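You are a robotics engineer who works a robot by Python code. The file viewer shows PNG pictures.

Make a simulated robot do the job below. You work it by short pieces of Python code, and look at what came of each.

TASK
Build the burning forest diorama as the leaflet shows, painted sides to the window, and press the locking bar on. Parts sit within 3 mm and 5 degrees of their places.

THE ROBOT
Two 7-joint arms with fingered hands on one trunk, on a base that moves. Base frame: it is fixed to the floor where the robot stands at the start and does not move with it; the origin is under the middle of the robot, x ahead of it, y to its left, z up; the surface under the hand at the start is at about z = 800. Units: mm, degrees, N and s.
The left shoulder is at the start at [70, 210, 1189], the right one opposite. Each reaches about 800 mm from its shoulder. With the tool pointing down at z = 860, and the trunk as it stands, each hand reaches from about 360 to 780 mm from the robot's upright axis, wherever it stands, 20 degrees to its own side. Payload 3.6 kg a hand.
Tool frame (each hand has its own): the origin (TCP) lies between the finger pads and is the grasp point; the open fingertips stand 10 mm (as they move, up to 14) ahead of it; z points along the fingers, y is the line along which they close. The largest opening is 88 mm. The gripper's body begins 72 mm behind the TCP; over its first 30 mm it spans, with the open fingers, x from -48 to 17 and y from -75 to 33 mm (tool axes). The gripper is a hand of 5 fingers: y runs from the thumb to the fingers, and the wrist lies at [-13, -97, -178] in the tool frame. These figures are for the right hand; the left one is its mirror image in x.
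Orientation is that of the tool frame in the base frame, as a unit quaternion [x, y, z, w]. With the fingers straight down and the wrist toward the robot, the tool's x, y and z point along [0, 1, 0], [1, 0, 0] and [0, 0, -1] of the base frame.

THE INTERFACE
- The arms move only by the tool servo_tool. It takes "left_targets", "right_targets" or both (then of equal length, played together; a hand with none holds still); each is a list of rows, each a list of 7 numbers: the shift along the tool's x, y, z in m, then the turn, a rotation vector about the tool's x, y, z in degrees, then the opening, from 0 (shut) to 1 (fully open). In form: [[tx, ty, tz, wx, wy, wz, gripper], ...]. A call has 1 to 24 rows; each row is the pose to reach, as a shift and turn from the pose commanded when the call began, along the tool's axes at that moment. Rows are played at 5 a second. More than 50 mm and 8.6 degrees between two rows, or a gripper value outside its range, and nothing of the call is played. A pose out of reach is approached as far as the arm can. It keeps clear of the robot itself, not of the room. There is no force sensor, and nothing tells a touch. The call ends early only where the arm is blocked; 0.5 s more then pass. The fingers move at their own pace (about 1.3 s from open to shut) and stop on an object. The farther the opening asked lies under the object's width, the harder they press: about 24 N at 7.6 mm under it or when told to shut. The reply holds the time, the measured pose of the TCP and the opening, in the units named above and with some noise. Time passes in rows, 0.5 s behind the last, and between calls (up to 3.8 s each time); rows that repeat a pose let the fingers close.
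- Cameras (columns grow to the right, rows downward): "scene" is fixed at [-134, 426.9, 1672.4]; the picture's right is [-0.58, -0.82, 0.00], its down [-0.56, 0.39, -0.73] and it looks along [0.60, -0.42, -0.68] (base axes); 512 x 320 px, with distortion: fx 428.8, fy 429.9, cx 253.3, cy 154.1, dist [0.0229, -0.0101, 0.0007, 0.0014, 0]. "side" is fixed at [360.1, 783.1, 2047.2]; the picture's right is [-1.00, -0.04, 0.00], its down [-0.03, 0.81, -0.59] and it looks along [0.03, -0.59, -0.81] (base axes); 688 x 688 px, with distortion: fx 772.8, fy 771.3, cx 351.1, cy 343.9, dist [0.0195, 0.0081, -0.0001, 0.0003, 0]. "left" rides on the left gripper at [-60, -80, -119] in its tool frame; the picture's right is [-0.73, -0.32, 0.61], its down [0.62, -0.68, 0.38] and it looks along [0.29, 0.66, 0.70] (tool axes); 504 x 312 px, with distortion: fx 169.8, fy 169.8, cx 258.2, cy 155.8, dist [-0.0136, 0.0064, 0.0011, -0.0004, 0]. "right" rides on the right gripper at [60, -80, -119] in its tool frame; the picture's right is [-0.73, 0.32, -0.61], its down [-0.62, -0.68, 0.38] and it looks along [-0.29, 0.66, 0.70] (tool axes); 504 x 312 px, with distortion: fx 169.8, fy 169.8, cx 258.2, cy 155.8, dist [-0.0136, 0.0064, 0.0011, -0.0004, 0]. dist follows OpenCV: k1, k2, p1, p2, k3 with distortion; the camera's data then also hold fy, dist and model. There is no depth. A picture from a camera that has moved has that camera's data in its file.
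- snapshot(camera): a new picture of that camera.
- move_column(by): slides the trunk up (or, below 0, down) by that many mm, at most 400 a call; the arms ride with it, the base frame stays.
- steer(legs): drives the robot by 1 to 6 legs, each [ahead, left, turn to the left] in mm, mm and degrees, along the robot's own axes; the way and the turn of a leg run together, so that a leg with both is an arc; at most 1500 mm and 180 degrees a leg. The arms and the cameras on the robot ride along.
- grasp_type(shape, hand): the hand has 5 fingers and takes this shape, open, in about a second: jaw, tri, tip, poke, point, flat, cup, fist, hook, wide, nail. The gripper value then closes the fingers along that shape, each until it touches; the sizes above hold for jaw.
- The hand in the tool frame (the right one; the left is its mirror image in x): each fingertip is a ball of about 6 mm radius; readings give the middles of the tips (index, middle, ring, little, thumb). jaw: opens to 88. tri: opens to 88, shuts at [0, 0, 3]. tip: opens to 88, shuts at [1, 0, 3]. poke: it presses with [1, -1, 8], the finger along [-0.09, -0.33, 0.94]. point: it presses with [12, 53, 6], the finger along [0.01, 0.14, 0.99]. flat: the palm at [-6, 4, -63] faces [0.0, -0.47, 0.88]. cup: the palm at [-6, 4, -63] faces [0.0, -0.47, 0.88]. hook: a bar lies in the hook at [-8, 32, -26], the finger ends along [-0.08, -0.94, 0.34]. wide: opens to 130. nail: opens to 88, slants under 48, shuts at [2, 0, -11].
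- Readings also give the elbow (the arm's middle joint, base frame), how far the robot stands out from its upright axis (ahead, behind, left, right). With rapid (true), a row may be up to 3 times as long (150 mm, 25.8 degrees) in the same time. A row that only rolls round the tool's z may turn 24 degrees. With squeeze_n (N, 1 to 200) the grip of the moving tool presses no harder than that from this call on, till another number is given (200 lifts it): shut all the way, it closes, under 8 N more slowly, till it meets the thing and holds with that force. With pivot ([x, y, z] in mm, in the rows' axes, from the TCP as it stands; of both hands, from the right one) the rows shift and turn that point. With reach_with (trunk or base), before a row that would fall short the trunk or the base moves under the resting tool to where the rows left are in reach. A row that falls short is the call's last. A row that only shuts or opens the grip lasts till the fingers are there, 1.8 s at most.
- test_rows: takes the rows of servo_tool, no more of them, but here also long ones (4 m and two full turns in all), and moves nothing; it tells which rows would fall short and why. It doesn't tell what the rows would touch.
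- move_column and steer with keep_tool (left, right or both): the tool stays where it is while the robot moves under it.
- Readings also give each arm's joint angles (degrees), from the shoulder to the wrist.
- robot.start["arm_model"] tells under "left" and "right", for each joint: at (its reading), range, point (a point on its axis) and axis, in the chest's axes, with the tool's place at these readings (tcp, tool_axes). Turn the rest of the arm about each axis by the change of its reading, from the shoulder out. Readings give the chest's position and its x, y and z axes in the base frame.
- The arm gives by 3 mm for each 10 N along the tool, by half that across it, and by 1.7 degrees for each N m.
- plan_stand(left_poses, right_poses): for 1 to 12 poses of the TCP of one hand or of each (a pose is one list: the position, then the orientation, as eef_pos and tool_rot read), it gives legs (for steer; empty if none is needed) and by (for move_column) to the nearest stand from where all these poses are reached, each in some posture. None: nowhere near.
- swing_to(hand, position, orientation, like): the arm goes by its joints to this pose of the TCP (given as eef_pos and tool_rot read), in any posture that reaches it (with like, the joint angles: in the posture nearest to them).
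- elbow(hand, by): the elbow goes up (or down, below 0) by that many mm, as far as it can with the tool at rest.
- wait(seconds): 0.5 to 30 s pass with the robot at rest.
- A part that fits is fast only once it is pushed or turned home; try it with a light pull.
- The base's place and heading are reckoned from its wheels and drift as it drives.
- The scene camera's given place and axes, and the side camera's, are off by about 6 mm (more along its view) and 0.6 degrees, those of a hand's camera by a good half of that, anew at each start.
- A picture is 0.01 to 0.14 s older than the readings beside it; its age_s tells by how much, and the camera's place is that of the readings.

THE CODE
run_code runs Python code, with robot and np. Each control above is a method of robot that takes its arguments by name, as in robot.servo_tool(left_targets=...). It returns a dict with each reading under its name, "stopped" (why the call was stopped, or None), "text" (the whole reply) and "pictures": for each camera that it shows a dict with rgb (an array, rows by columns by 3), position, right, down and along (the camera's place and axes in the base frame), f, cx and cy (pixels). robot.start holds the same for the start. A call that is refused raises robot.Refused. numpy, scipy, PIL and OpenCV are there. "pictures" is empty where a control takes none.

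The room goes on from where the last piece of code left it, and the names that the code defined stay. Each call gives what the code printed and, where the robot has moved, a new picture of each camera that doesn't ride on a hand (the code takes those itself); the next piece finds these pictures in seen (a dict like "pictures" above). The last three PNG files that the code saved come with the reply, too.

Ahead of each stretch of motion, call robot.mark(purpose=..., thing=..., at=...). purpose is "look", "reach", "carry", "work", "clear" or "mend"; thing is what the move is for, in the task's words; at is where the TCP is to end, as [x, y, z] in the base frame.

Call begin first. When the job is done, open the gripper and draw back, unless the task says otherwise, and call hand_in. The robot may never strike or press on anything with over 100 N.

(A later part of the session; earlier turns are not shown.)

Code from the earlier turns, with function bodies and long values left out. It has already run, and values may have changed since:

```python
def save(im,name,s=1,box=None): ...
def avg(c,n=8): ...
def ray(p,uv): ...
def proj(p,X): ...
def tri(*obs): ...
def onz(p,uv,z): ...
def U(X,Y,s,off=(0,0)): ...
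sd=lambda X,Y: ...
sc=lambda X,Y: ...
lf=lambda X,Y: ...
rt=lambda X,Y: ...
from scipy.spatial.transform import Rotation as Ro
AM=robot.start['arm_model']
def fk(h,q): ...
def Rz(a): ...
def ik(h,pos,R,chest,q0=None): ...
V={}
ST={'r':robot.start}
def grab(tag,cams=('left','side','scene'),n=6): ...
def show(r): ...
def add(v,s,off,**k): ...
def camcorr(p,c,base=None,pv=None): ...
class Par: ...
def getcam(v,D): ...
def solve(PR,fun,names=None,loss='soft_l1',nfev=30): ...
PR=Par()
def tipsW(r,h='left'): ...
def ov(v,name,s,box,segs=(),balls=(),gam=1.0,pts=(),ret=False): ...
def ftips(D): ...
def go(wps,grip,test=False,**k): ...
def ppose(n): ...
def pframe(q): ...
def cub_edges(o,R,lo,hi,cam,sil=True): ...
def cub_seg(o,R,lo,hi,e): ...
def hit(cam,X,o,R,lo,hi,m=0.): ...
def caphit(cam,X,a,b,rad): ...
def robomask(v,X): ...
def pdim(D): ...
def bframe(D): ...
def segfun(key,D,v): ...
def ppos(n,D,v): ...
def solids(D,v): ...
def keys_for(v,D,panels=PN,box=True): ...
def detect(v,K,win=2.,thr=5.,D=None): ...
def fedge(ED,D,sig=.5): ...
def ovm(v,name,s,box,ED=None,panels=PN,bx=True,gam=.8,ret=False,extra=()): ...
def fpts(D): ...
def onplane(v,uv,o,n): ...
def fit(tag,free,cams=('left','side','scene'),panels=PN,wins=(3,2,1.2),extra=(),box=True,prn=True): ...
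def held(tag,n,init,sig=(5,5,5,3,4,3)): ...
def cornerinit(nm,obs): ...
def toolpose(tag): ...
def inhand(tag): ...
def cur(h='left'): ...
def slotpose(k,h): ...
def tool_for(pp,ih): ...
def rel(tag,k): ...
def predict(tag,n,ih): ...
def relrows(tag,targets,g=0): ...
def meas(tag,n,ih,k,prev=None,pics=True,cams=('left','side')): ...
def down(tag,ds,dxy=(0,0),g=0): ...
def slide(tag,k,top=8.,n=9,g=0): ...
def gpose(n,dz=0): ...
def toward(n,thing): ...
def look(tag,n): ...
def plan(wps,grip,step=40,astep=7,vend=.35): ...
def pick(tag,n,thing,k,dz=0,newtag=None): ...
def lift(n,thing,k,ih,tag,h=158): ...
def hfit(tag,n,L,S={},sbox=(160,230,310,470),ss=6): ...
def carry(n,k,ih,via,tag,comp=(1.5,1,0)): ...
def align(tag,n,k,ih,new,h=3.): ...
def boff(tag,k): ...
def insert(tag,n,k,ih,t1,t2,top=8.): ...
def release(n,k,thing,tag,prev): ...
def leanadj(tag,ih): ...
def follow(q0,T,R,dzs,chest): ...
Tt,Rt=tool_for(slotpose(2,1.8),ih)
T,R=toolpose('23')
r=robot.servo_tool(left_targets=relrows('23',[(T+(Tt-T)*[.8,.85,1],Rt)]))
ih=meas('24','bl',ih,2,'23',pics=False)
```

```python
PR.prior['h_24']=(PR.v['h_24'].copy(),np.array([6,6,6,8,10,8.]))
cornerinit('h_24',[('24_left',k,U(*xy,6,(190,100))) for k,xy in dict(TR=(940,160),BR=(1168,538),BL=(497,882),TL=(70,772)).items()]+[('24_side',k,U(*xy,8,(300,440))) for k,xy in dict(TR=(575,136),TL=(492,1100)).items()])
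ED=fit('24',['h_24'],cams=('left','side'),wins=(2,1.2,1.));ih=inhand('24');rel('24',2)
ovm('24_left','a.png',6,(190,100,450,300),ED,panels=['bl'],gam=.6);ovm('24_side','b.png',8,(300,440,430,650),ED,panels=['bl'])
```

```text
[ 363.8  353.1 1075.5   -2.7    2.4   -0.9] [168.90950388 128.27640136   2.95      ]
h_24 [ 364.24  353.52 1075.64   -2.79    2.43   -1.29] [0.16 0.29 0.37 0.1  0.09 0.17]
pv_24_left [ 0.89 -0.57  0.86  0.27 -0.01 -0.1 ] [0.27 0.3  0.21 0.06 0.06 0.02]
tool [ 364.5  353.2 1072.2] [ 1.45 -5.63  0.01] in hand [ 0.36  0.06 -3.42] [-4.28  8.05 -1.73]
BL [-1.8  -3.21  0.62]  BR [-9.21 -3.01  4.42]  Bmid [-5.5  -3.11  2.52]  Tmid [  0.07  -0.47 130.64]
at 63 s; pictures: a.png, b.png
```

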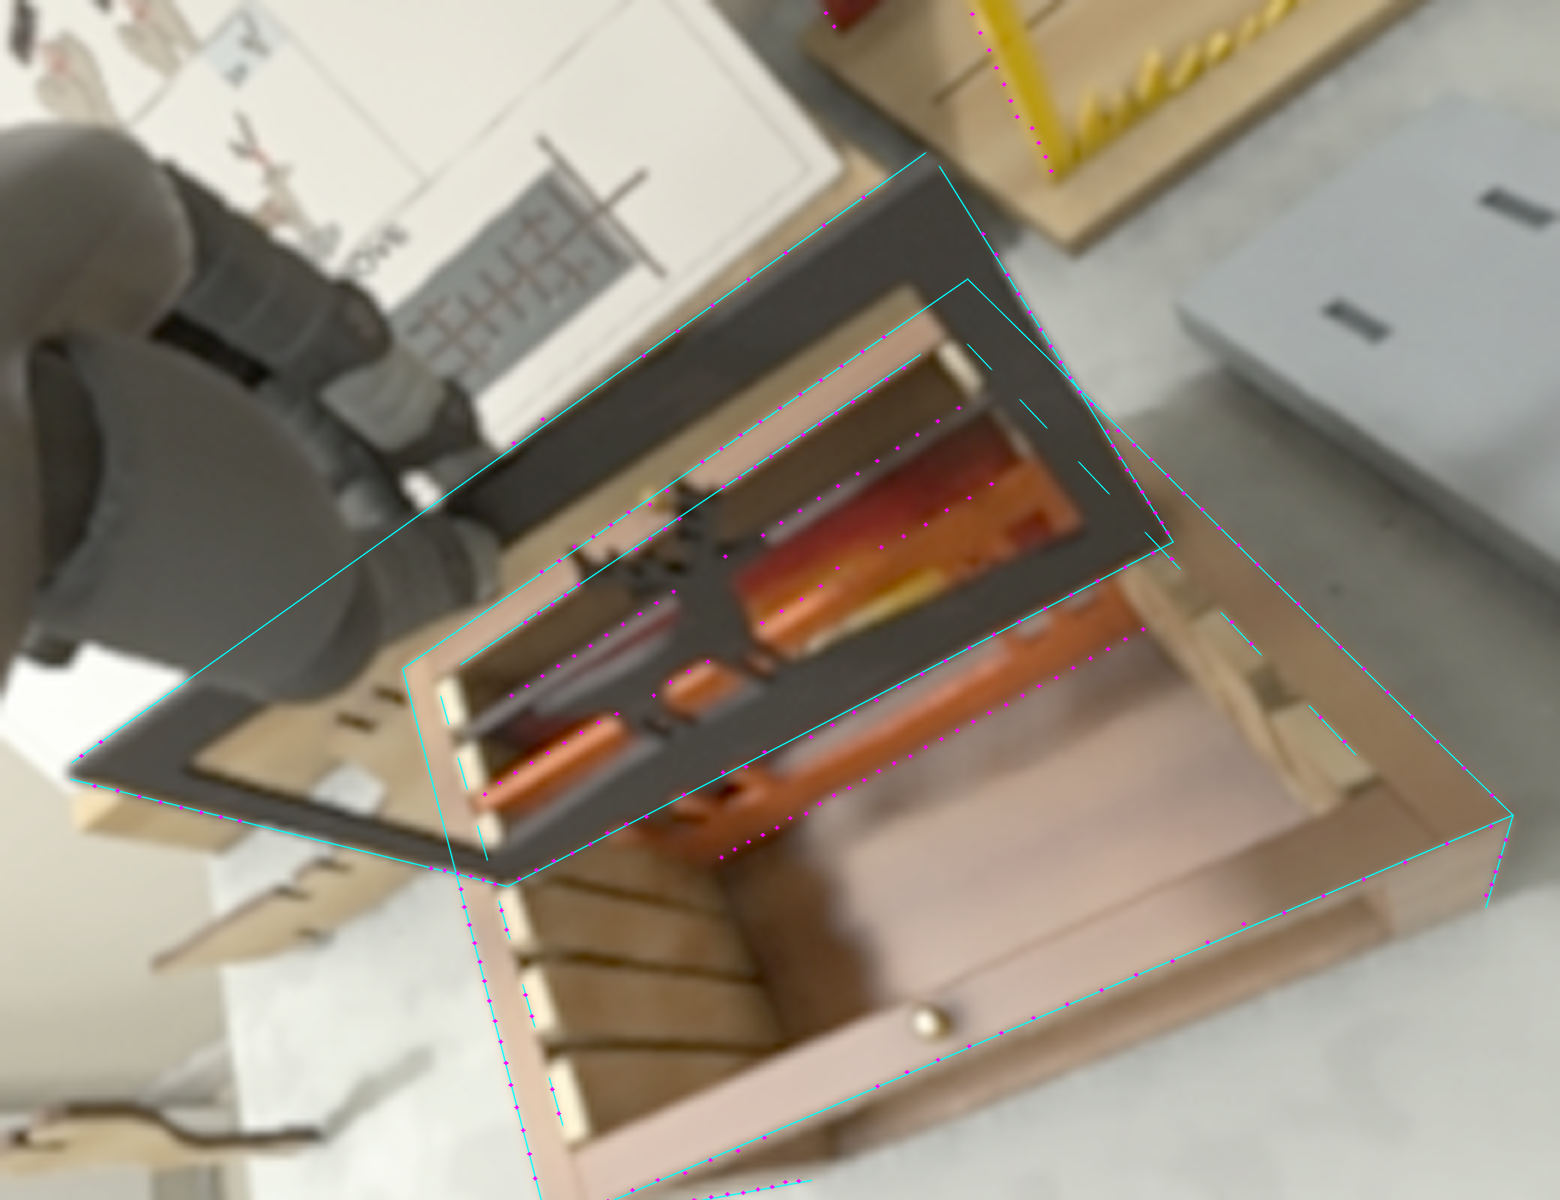

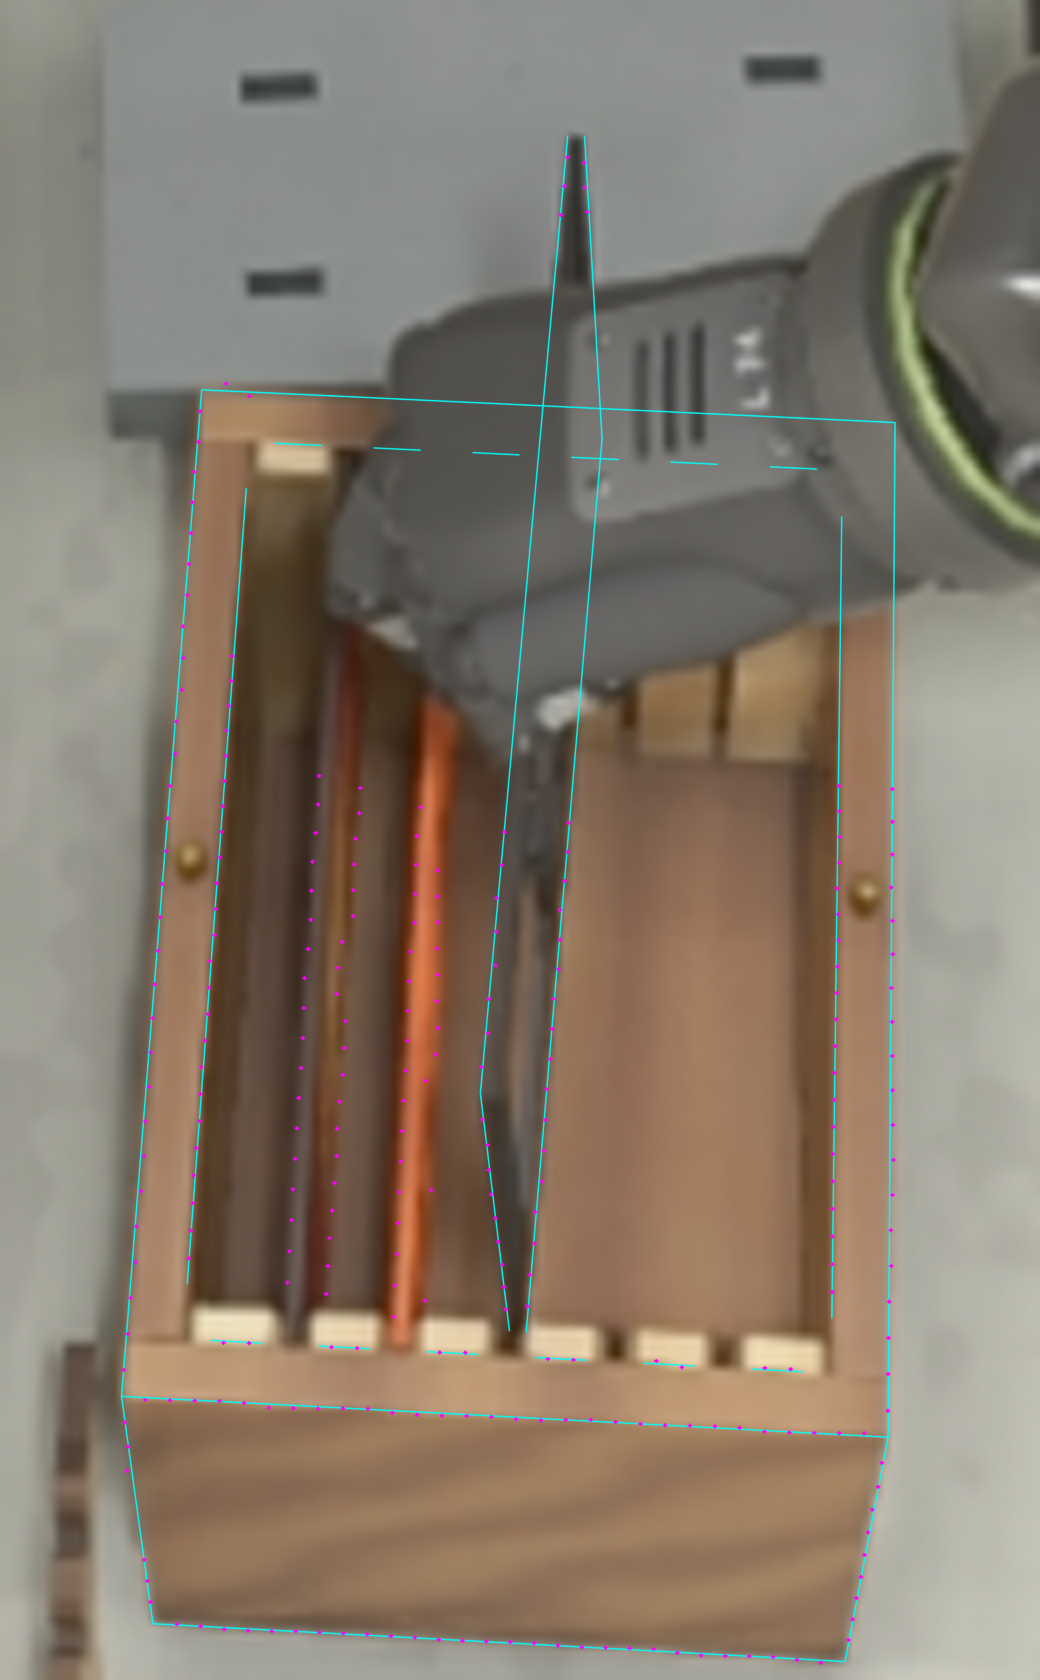

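```python
robot.mark(purpose='mend',thing='black stag panel',at=[364,354,1076])
T,R=toolpose('24');a=(ih[0],ih[1]@Ro.from_euler('y',.17*2.4,degrees=True).as_matrix());Tt,Rt=tool_for(slotpose(2,6.5),a)
r=robot.servo_tool(left_targets=relrows('24',[(T+[0,0,5],R),(Tt+[0,0,1],Rt),(Tt,Rt)]));show(r);print(r['left_fingertips'])
ih=meas('25','bl',a,2,'24')
```

```text
t 63.7 stop None pos [364.5, 354.9, 1075.1] rot [0.682, 0.728, 0.059, 0.044] open 0.0 q [81.6, 114.3, -104.6, 124.8, 54.3, -27.9, 33.3] elbow [-30.8, 383.8, 1342.4] chest [2.3, -118.1, 1336.3]
[[-8.3, 3.2, 2.9], [8.6, 5.3, 3.4], [20.4, -3.6, -54.7], [30.8, -4.3, -60.2], [0.4, -4.3, 1.5]]
h_25 [ 364.77  354.27 1079.6    -0.72   -0.16   -0.27] [0.15 0.26 0.34 0.09 0.08 0.15]
pv_25_left [-0.34 -1.54  0.57  0.31  0.06 -0.1 ] [0.25 0.28 0.21 0.06 0.05 0.02]
tool [ 365.3  354.1 1076.1] [ 3.49 -8.43  1.02] in hand [ 0.28 -0.04 -3.53] [-4.41  8.16 -1.92]
BL [ 1.68 -0.33  5.93]  BR [ 0.22 -0.32  6.73]  Bmid [ 0.95 -0.32  6.33]  Tmid [  0.59   0.28 134.6 ]
at 64 s; pictures: scene, side, a.png, b.png
```

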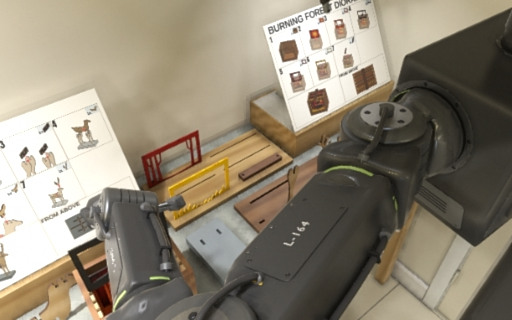

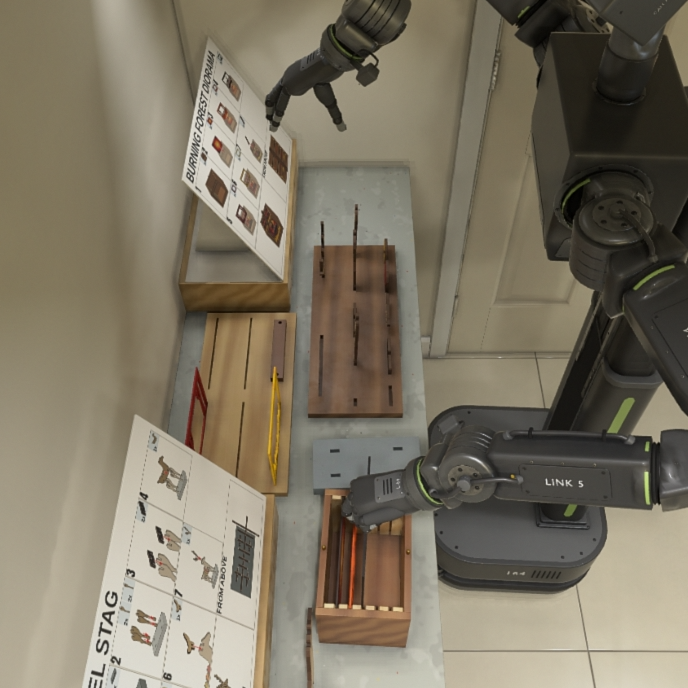

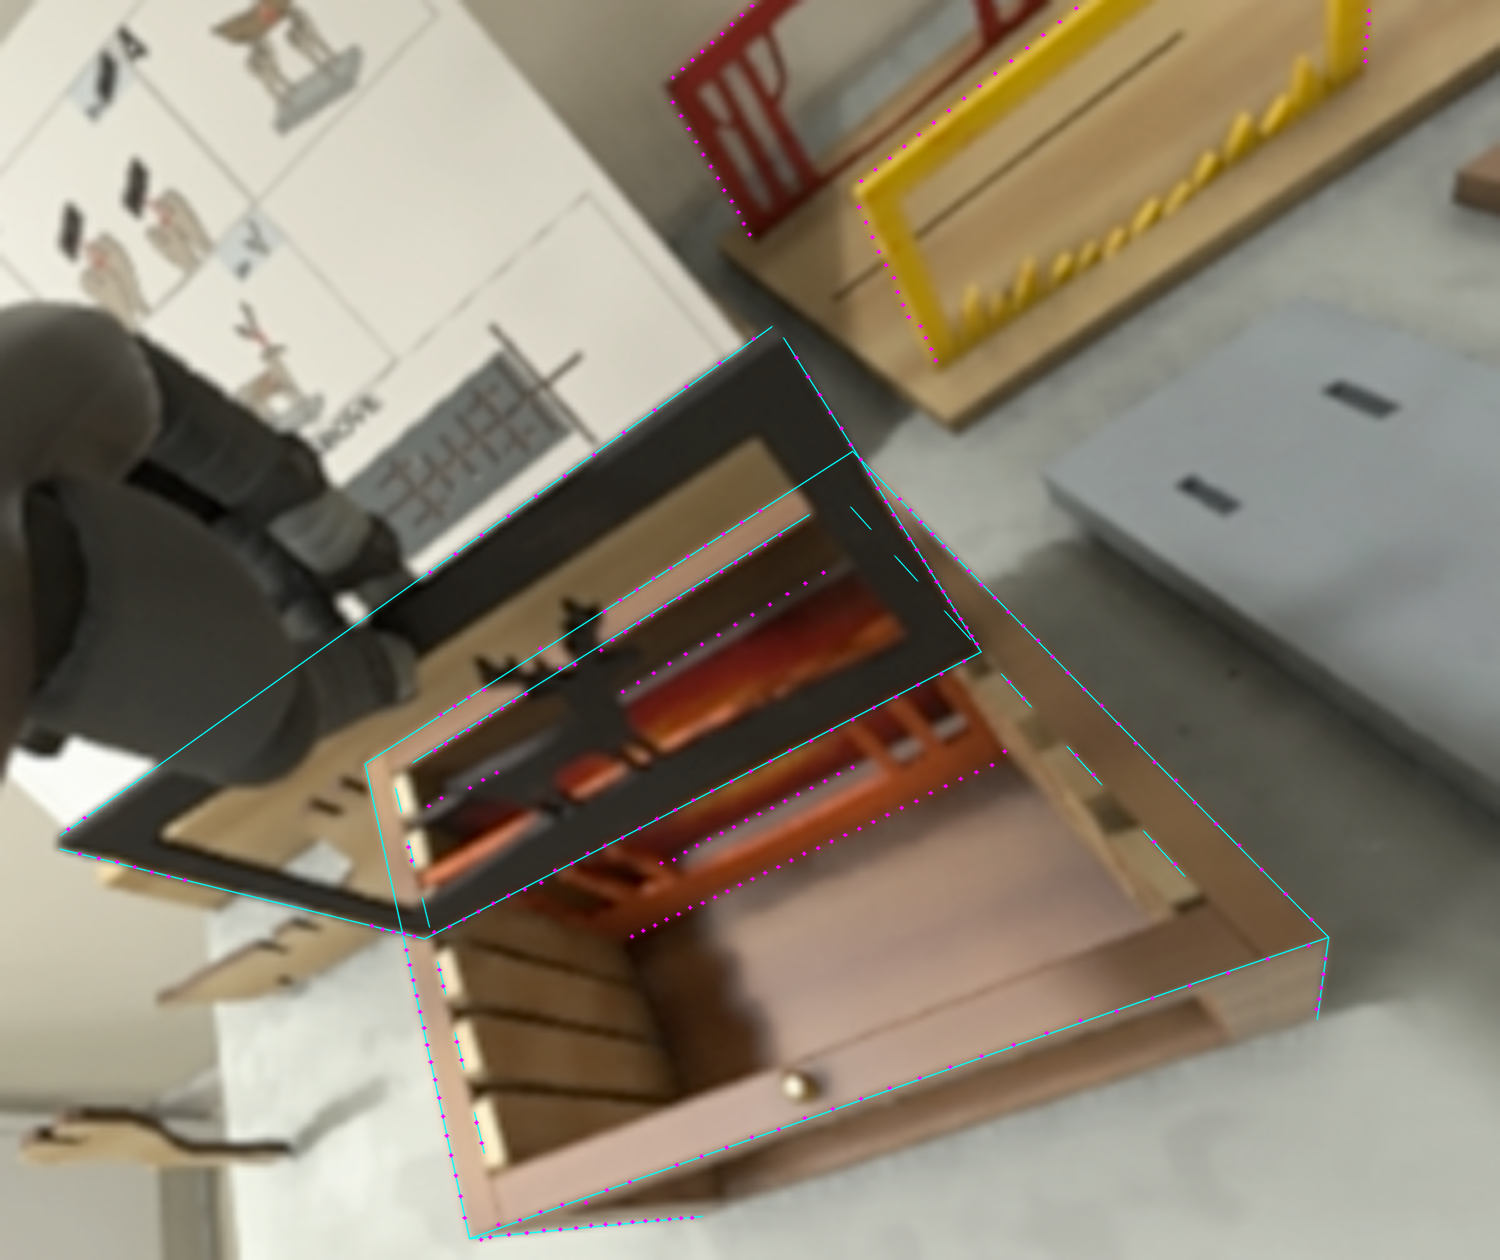

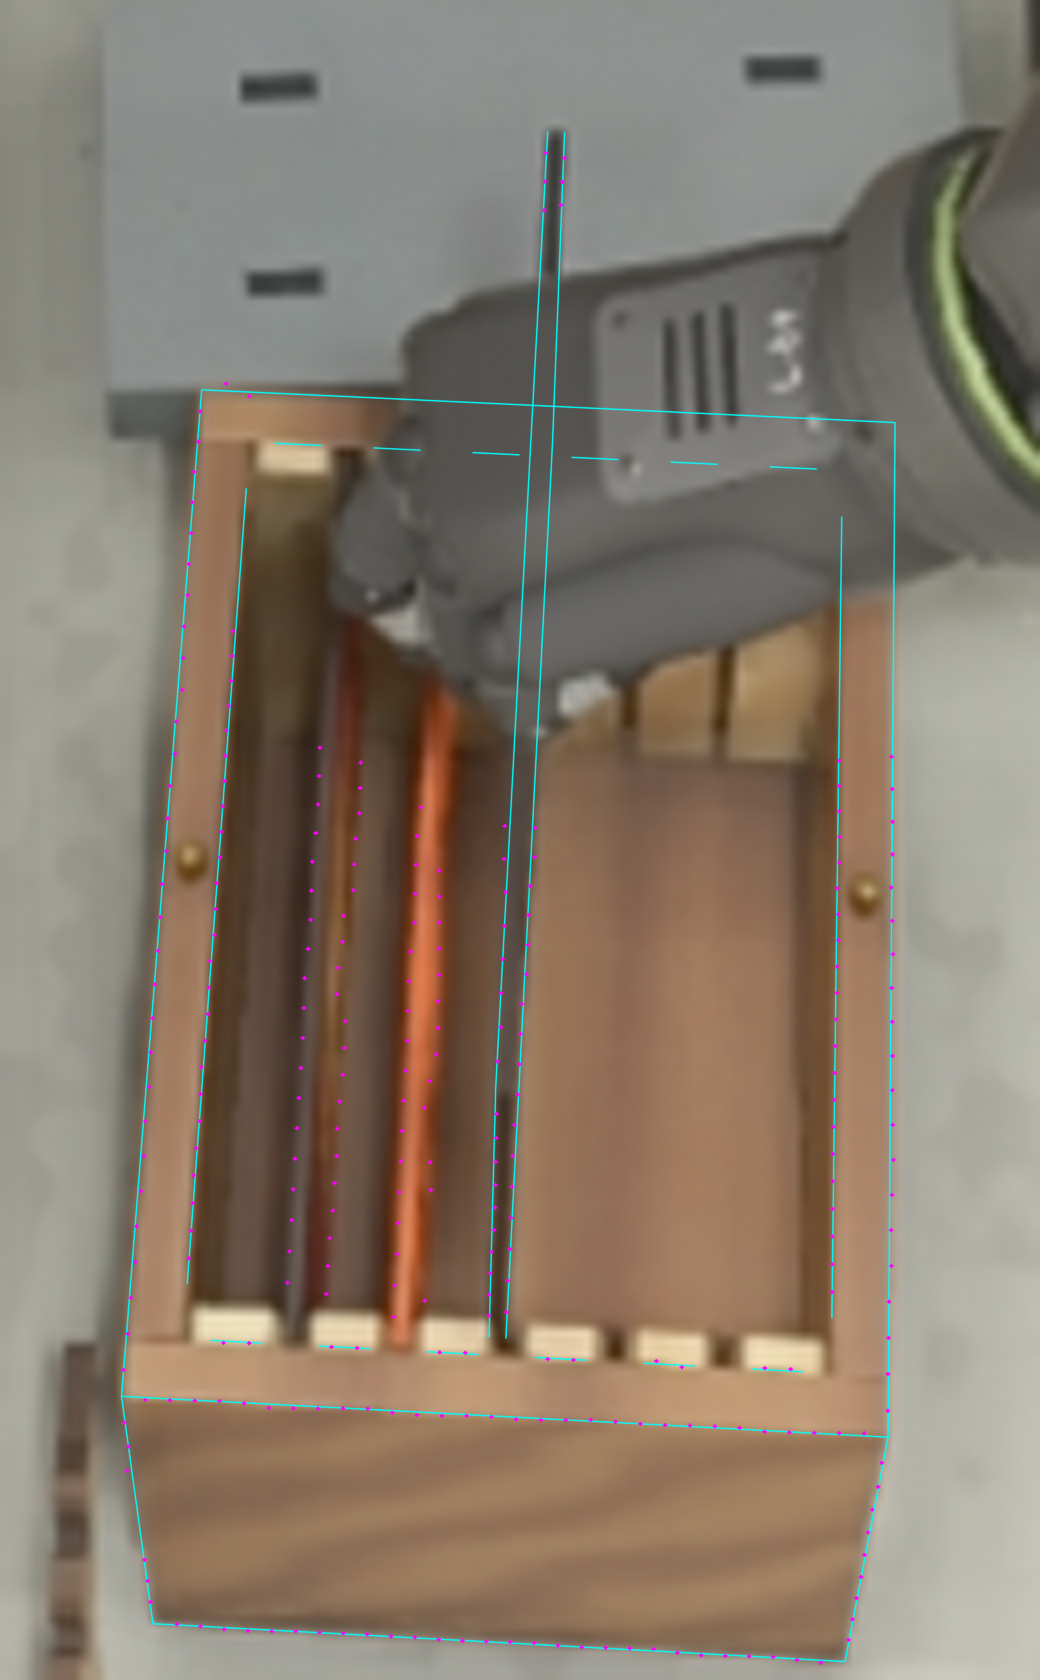

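```python
robot.mark(purpose='carry',thing='black stag panel',at=[364,354,949])
def enter(tag,n,k,ih,new,depth=4.):
    e=boff(tag,k);T,R=toolpose(tag);dy=PR.v['box'][3]-PR.v['h_'+tag][3];Rn=Rz(dy*.9)@R
    tot=e[2]+depth;ds=np.linspace(0,tot,int(np.ceil(tot/2.2))+1)[1:]
    r=robot.servo_tool(left_targets=relrows(tag,[(T+[-.9*e[0],-.75*e[1],-d],Rn) for d in ds]));show(r);print(r['left_fingertips'])
    ih2=meas(new,n,ih,k,tag)
    print('slip',(ih2[0]-ih[0]).round(2),np.degrees(Ro.from_matrix(ih[1].T@ih2[1]).as_rotvec()).round(2));return ih2
ih=enter('25','bl',2,ih,'26')
```

```text
t 65.0 stop None pos [363.1, 355.4, 1065.4] rot [0.679, 0.73, 0.057, 0.045] open 0.0 q [82.5, 113.9, -107.2, 124.4, 50.7, -27.1, 36.2] elbow [-28.5, 384.7, 1339.6] chest [2.2, -118.1, 1336.3]
[[-8.3, 3.2, 2.9], [8.6, 5.3, 3.4], [20.4, -3.6, -54.7], [30.8, -4.3, -60.2], [0.4, -4.3, 1.5]]
h_26 [ 363.4   354.15 1069.24   -0.2    -0.16   -0.45] [0.15 0.26 0.33 0.09 0.09 0.16]
pv_26_left [-0.23 -0.58  0.33  0.26  0.02  0.  ] [0.24 0.27 0.2  0.06 0.05 0.02]
tool [ 363.9  353.8 1065.9] [ 4.   -8.39  1.06] in hand [ 0.42  0.04 -3.41] [-4.39  8.13 -2.14]
BL [-0.45 -0.84 -4.68]  BR [-0.4  -0.84 -3.36]  Bmid [-0.42 -0.84 -4.02]  Tmid [ -0.78   0.17 124.25]  
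slip [0.14 0.08 0.11] [-0.22 -0.03  0.01]
at 65 s; pictures: scene, side, a.png, b.png
```

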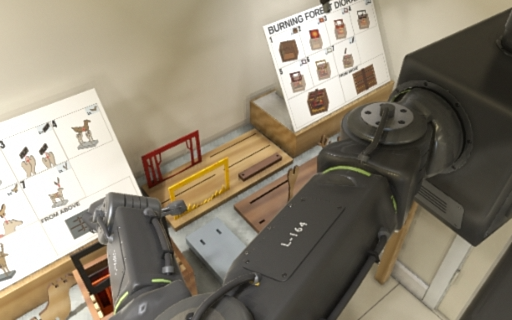

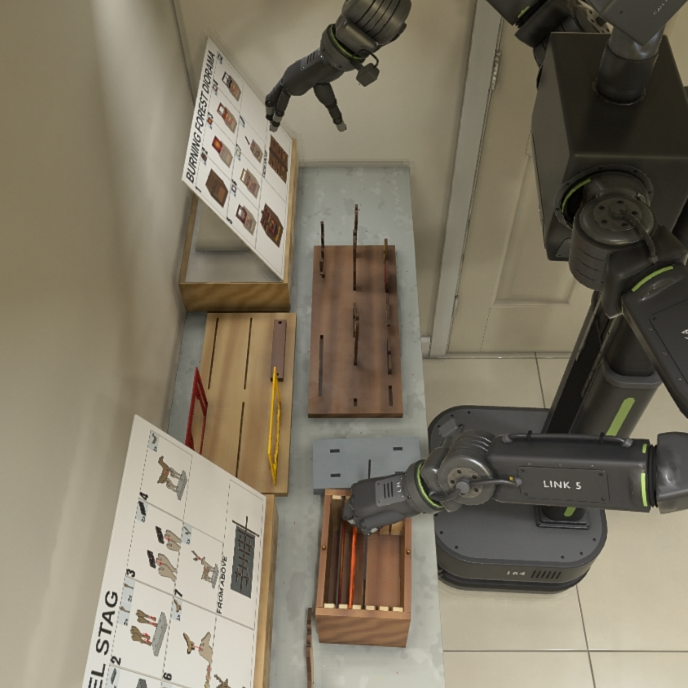

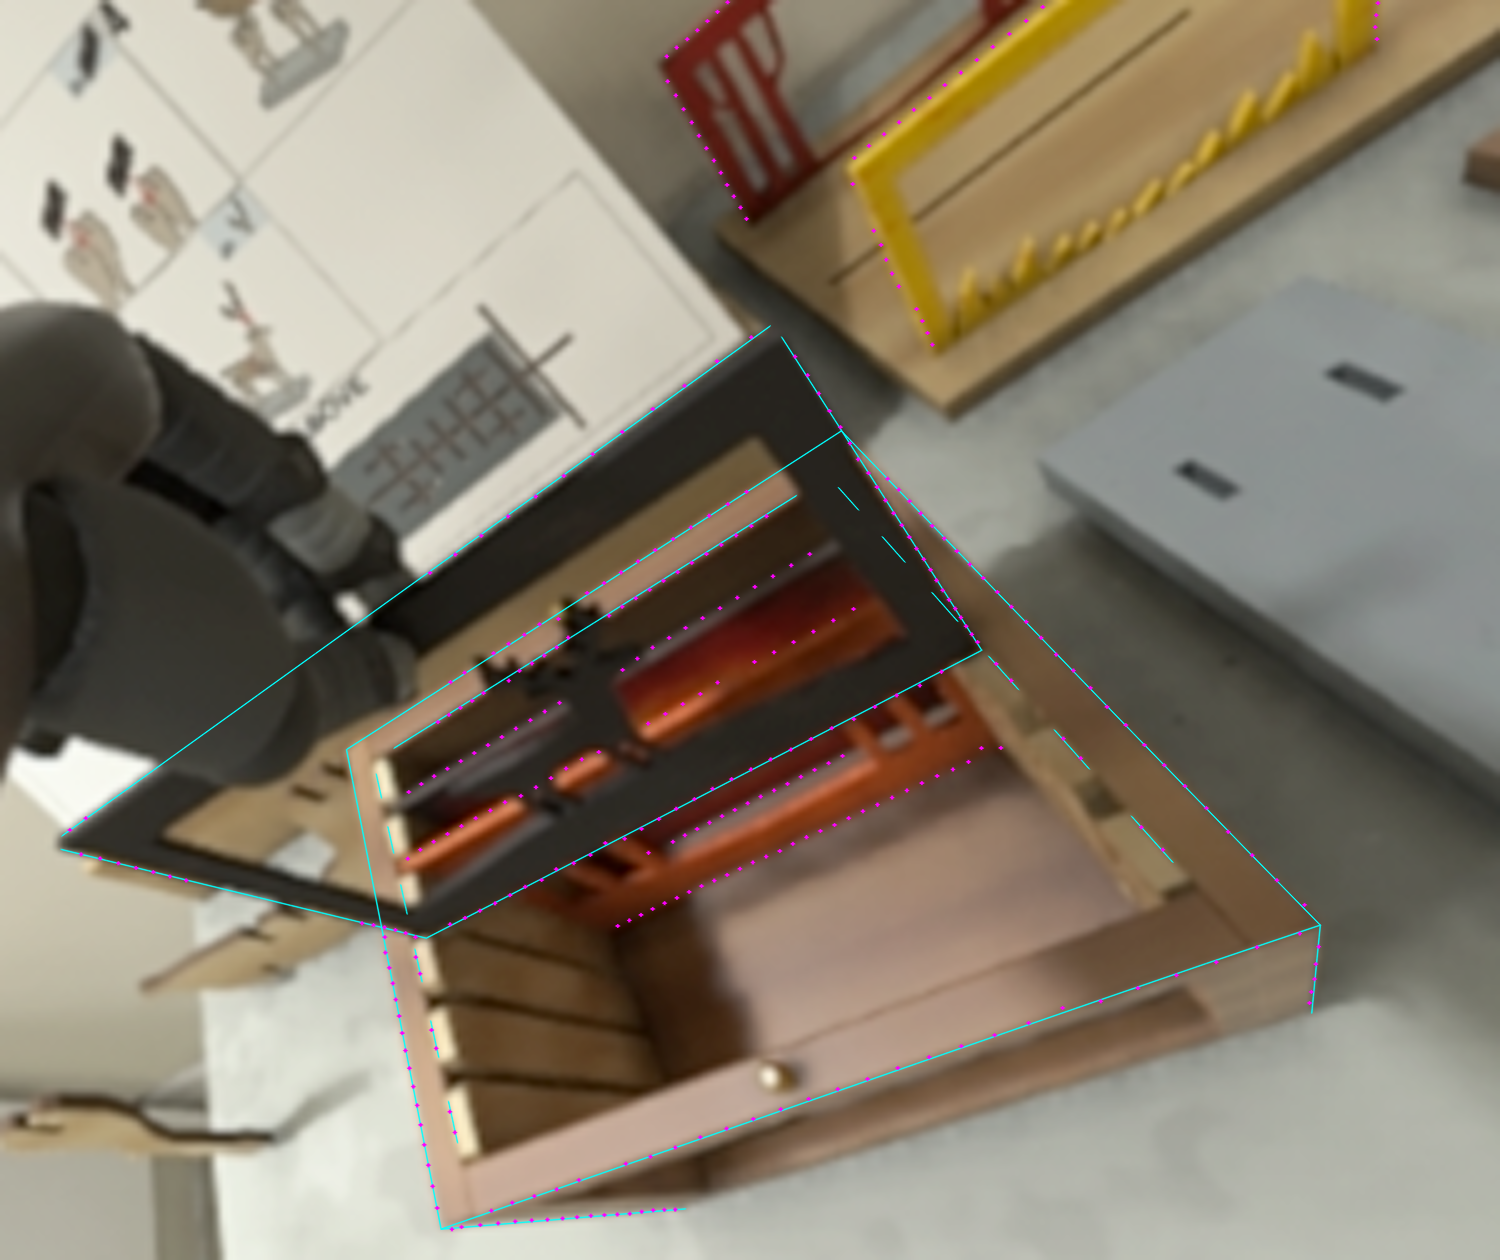

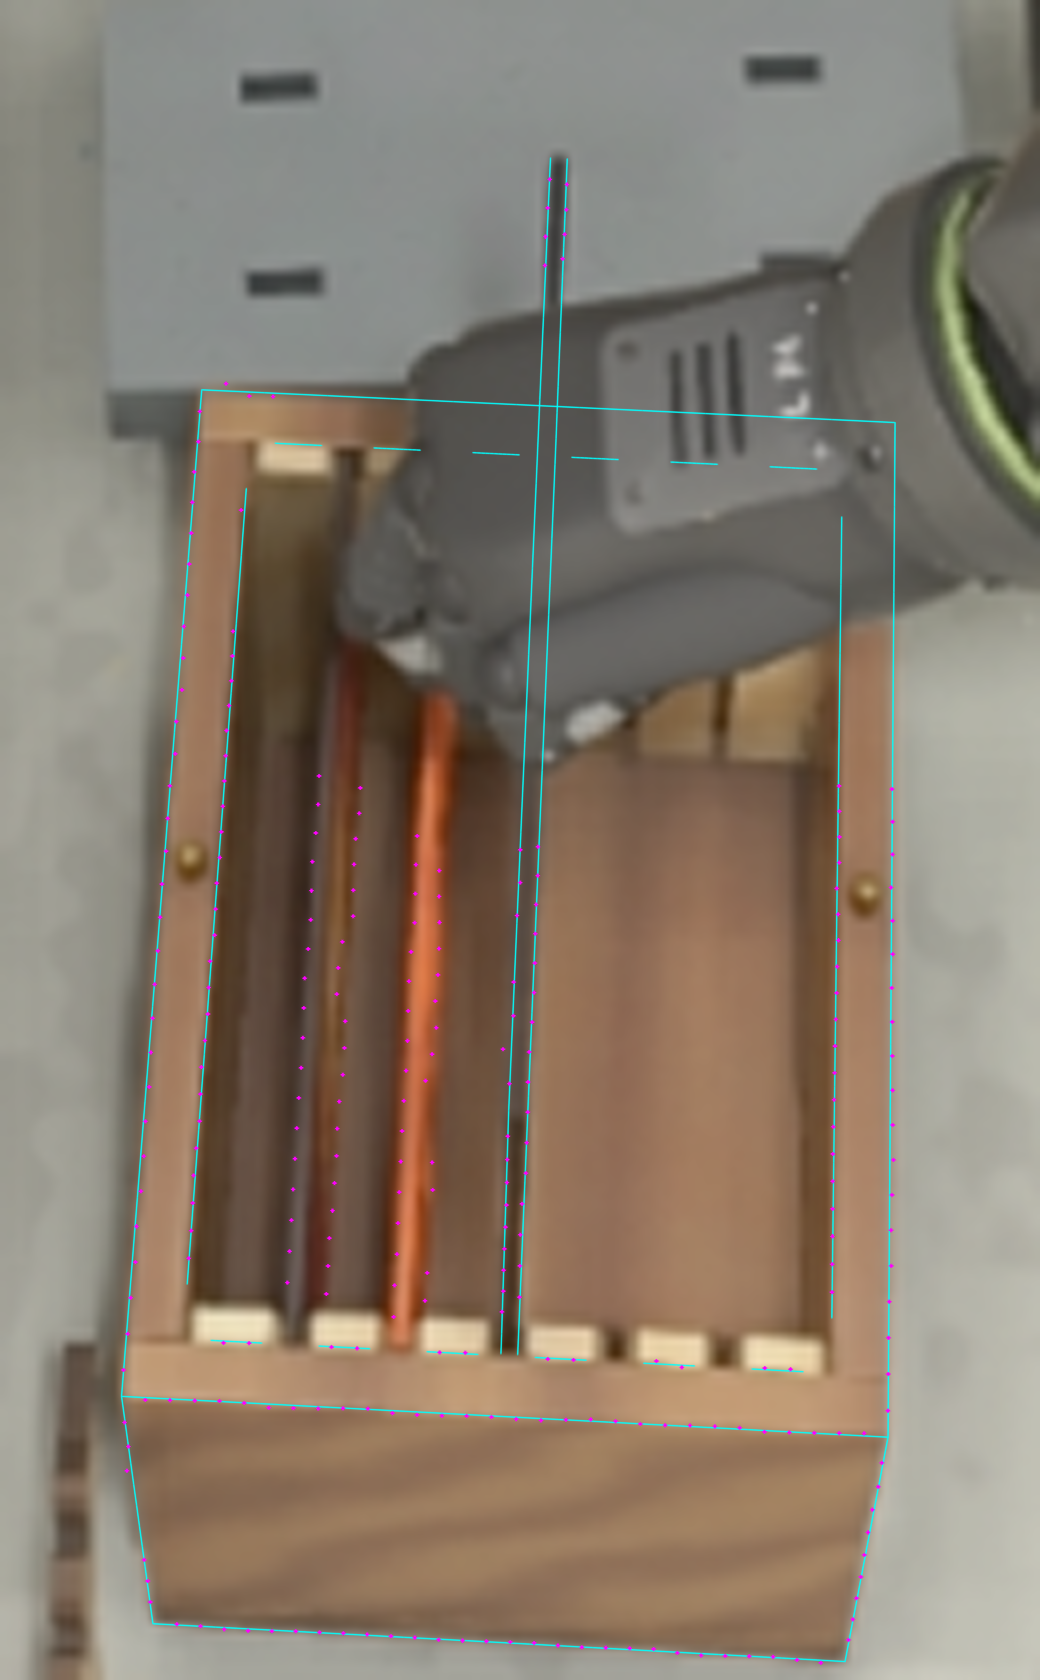

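```python
def slide(tag,k,top=8.,n=11,g=0):
    q=PR.v['h_'+tag];o,Rp=pframe(q);b,Rb=bframe(PR.v);e=b+Rb@[(2-k)*19.,0,top]-o
    T,R=toolpose(tag);t=np.arange(1,n+1)/n;s=.25*t+.75*(3*t*t-2*t**3)
    return relrows(tag,[(T+np.r_[e[:2]*min(1,1.6*x),e[2]*x],Ro.from_euler('x',-.7*q[5]*min(1,3*x),degrees=True).as_matrix()@R) for x in s],g)
rows=slide('26',2,7.5);t=robot.test_rows(left_targets=rows)['text'];print(t)
follow(ST['r']['left_joint angles'],0,0,np.arange(2,122,2),0)
if t.startswith('every'):
    r=robot.servo_tool(left_targets=rows);show(r);print(r['left_fingertips'])
    ih=meas('27','bl',ih,2,'26')
```

```text
every row is in reach
left fingertips at the last pose, as now bent (base frame): [[369.0, 346.0, 946.0], [370.0, 363.0, 946.0], [353.0, 373.0, 1003.0], [350.0, 383.0, 1008.0], [361.0, 354.0, 947.0]]
20 [  85.  112. -113.  123.   45.  -25.   40.]
40 [  88.  111. -119.  121.   39.  -23.   45.]
60 [  92.  110. -125.  119.   33.  -22.   49.]
80 [  97.  108. -133.  116.   26.  -20.   54.]
100 [ 104.  108. -142.  114.   20.  -19.   59.]
120 [ 112.  107. -152.  111.   15.  -18.   63.]
t 67.9 stop None pos [365.7, 352.8, 948.2] rot [0.68, 0.73, 0.061, 0.044] open 0.0 q [103.4, 102.5, -147.7, 111.0, 0.1, -18.1, 81.4] elbow [25.3, 394.4, 1304.2] chest [2.2, -116.3, 1340.9]
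[[-7.2, 2.8, 2.9], [7.1, 4.4, 2.6], [20.4, -3.6, -54.7], [30.8, -4.3, -60.2], [0.7, -5.7, 2.3]]
h_27 [364.75 353.12 952.65  -0.32   0.59  -0.28] [0.29 0.25 0.39 0.23 0.12 0.38]
pv_27_left [ 0.74 -0.34  0.16  0.07  0.24 -0.08] [0.11 0.14 0.14 0.05 0.04 0.03]
tool [365.7 352.9 948.9] [ 3.91 -8.54  1.2 ] in hand [ 0.34 -0.35 -3.86] [-4.47  9.01 -2.13]
BL [  -0.61   -1.49 -121.03]  BR [  -0.88   -1.49 -120.2 ]  Bmid [  -0.74   -1.49 -120.61]  Tmid [ 0.58 -0.86  7.66]
at 68 s; pictures: scene, side, a.png, b.png
```

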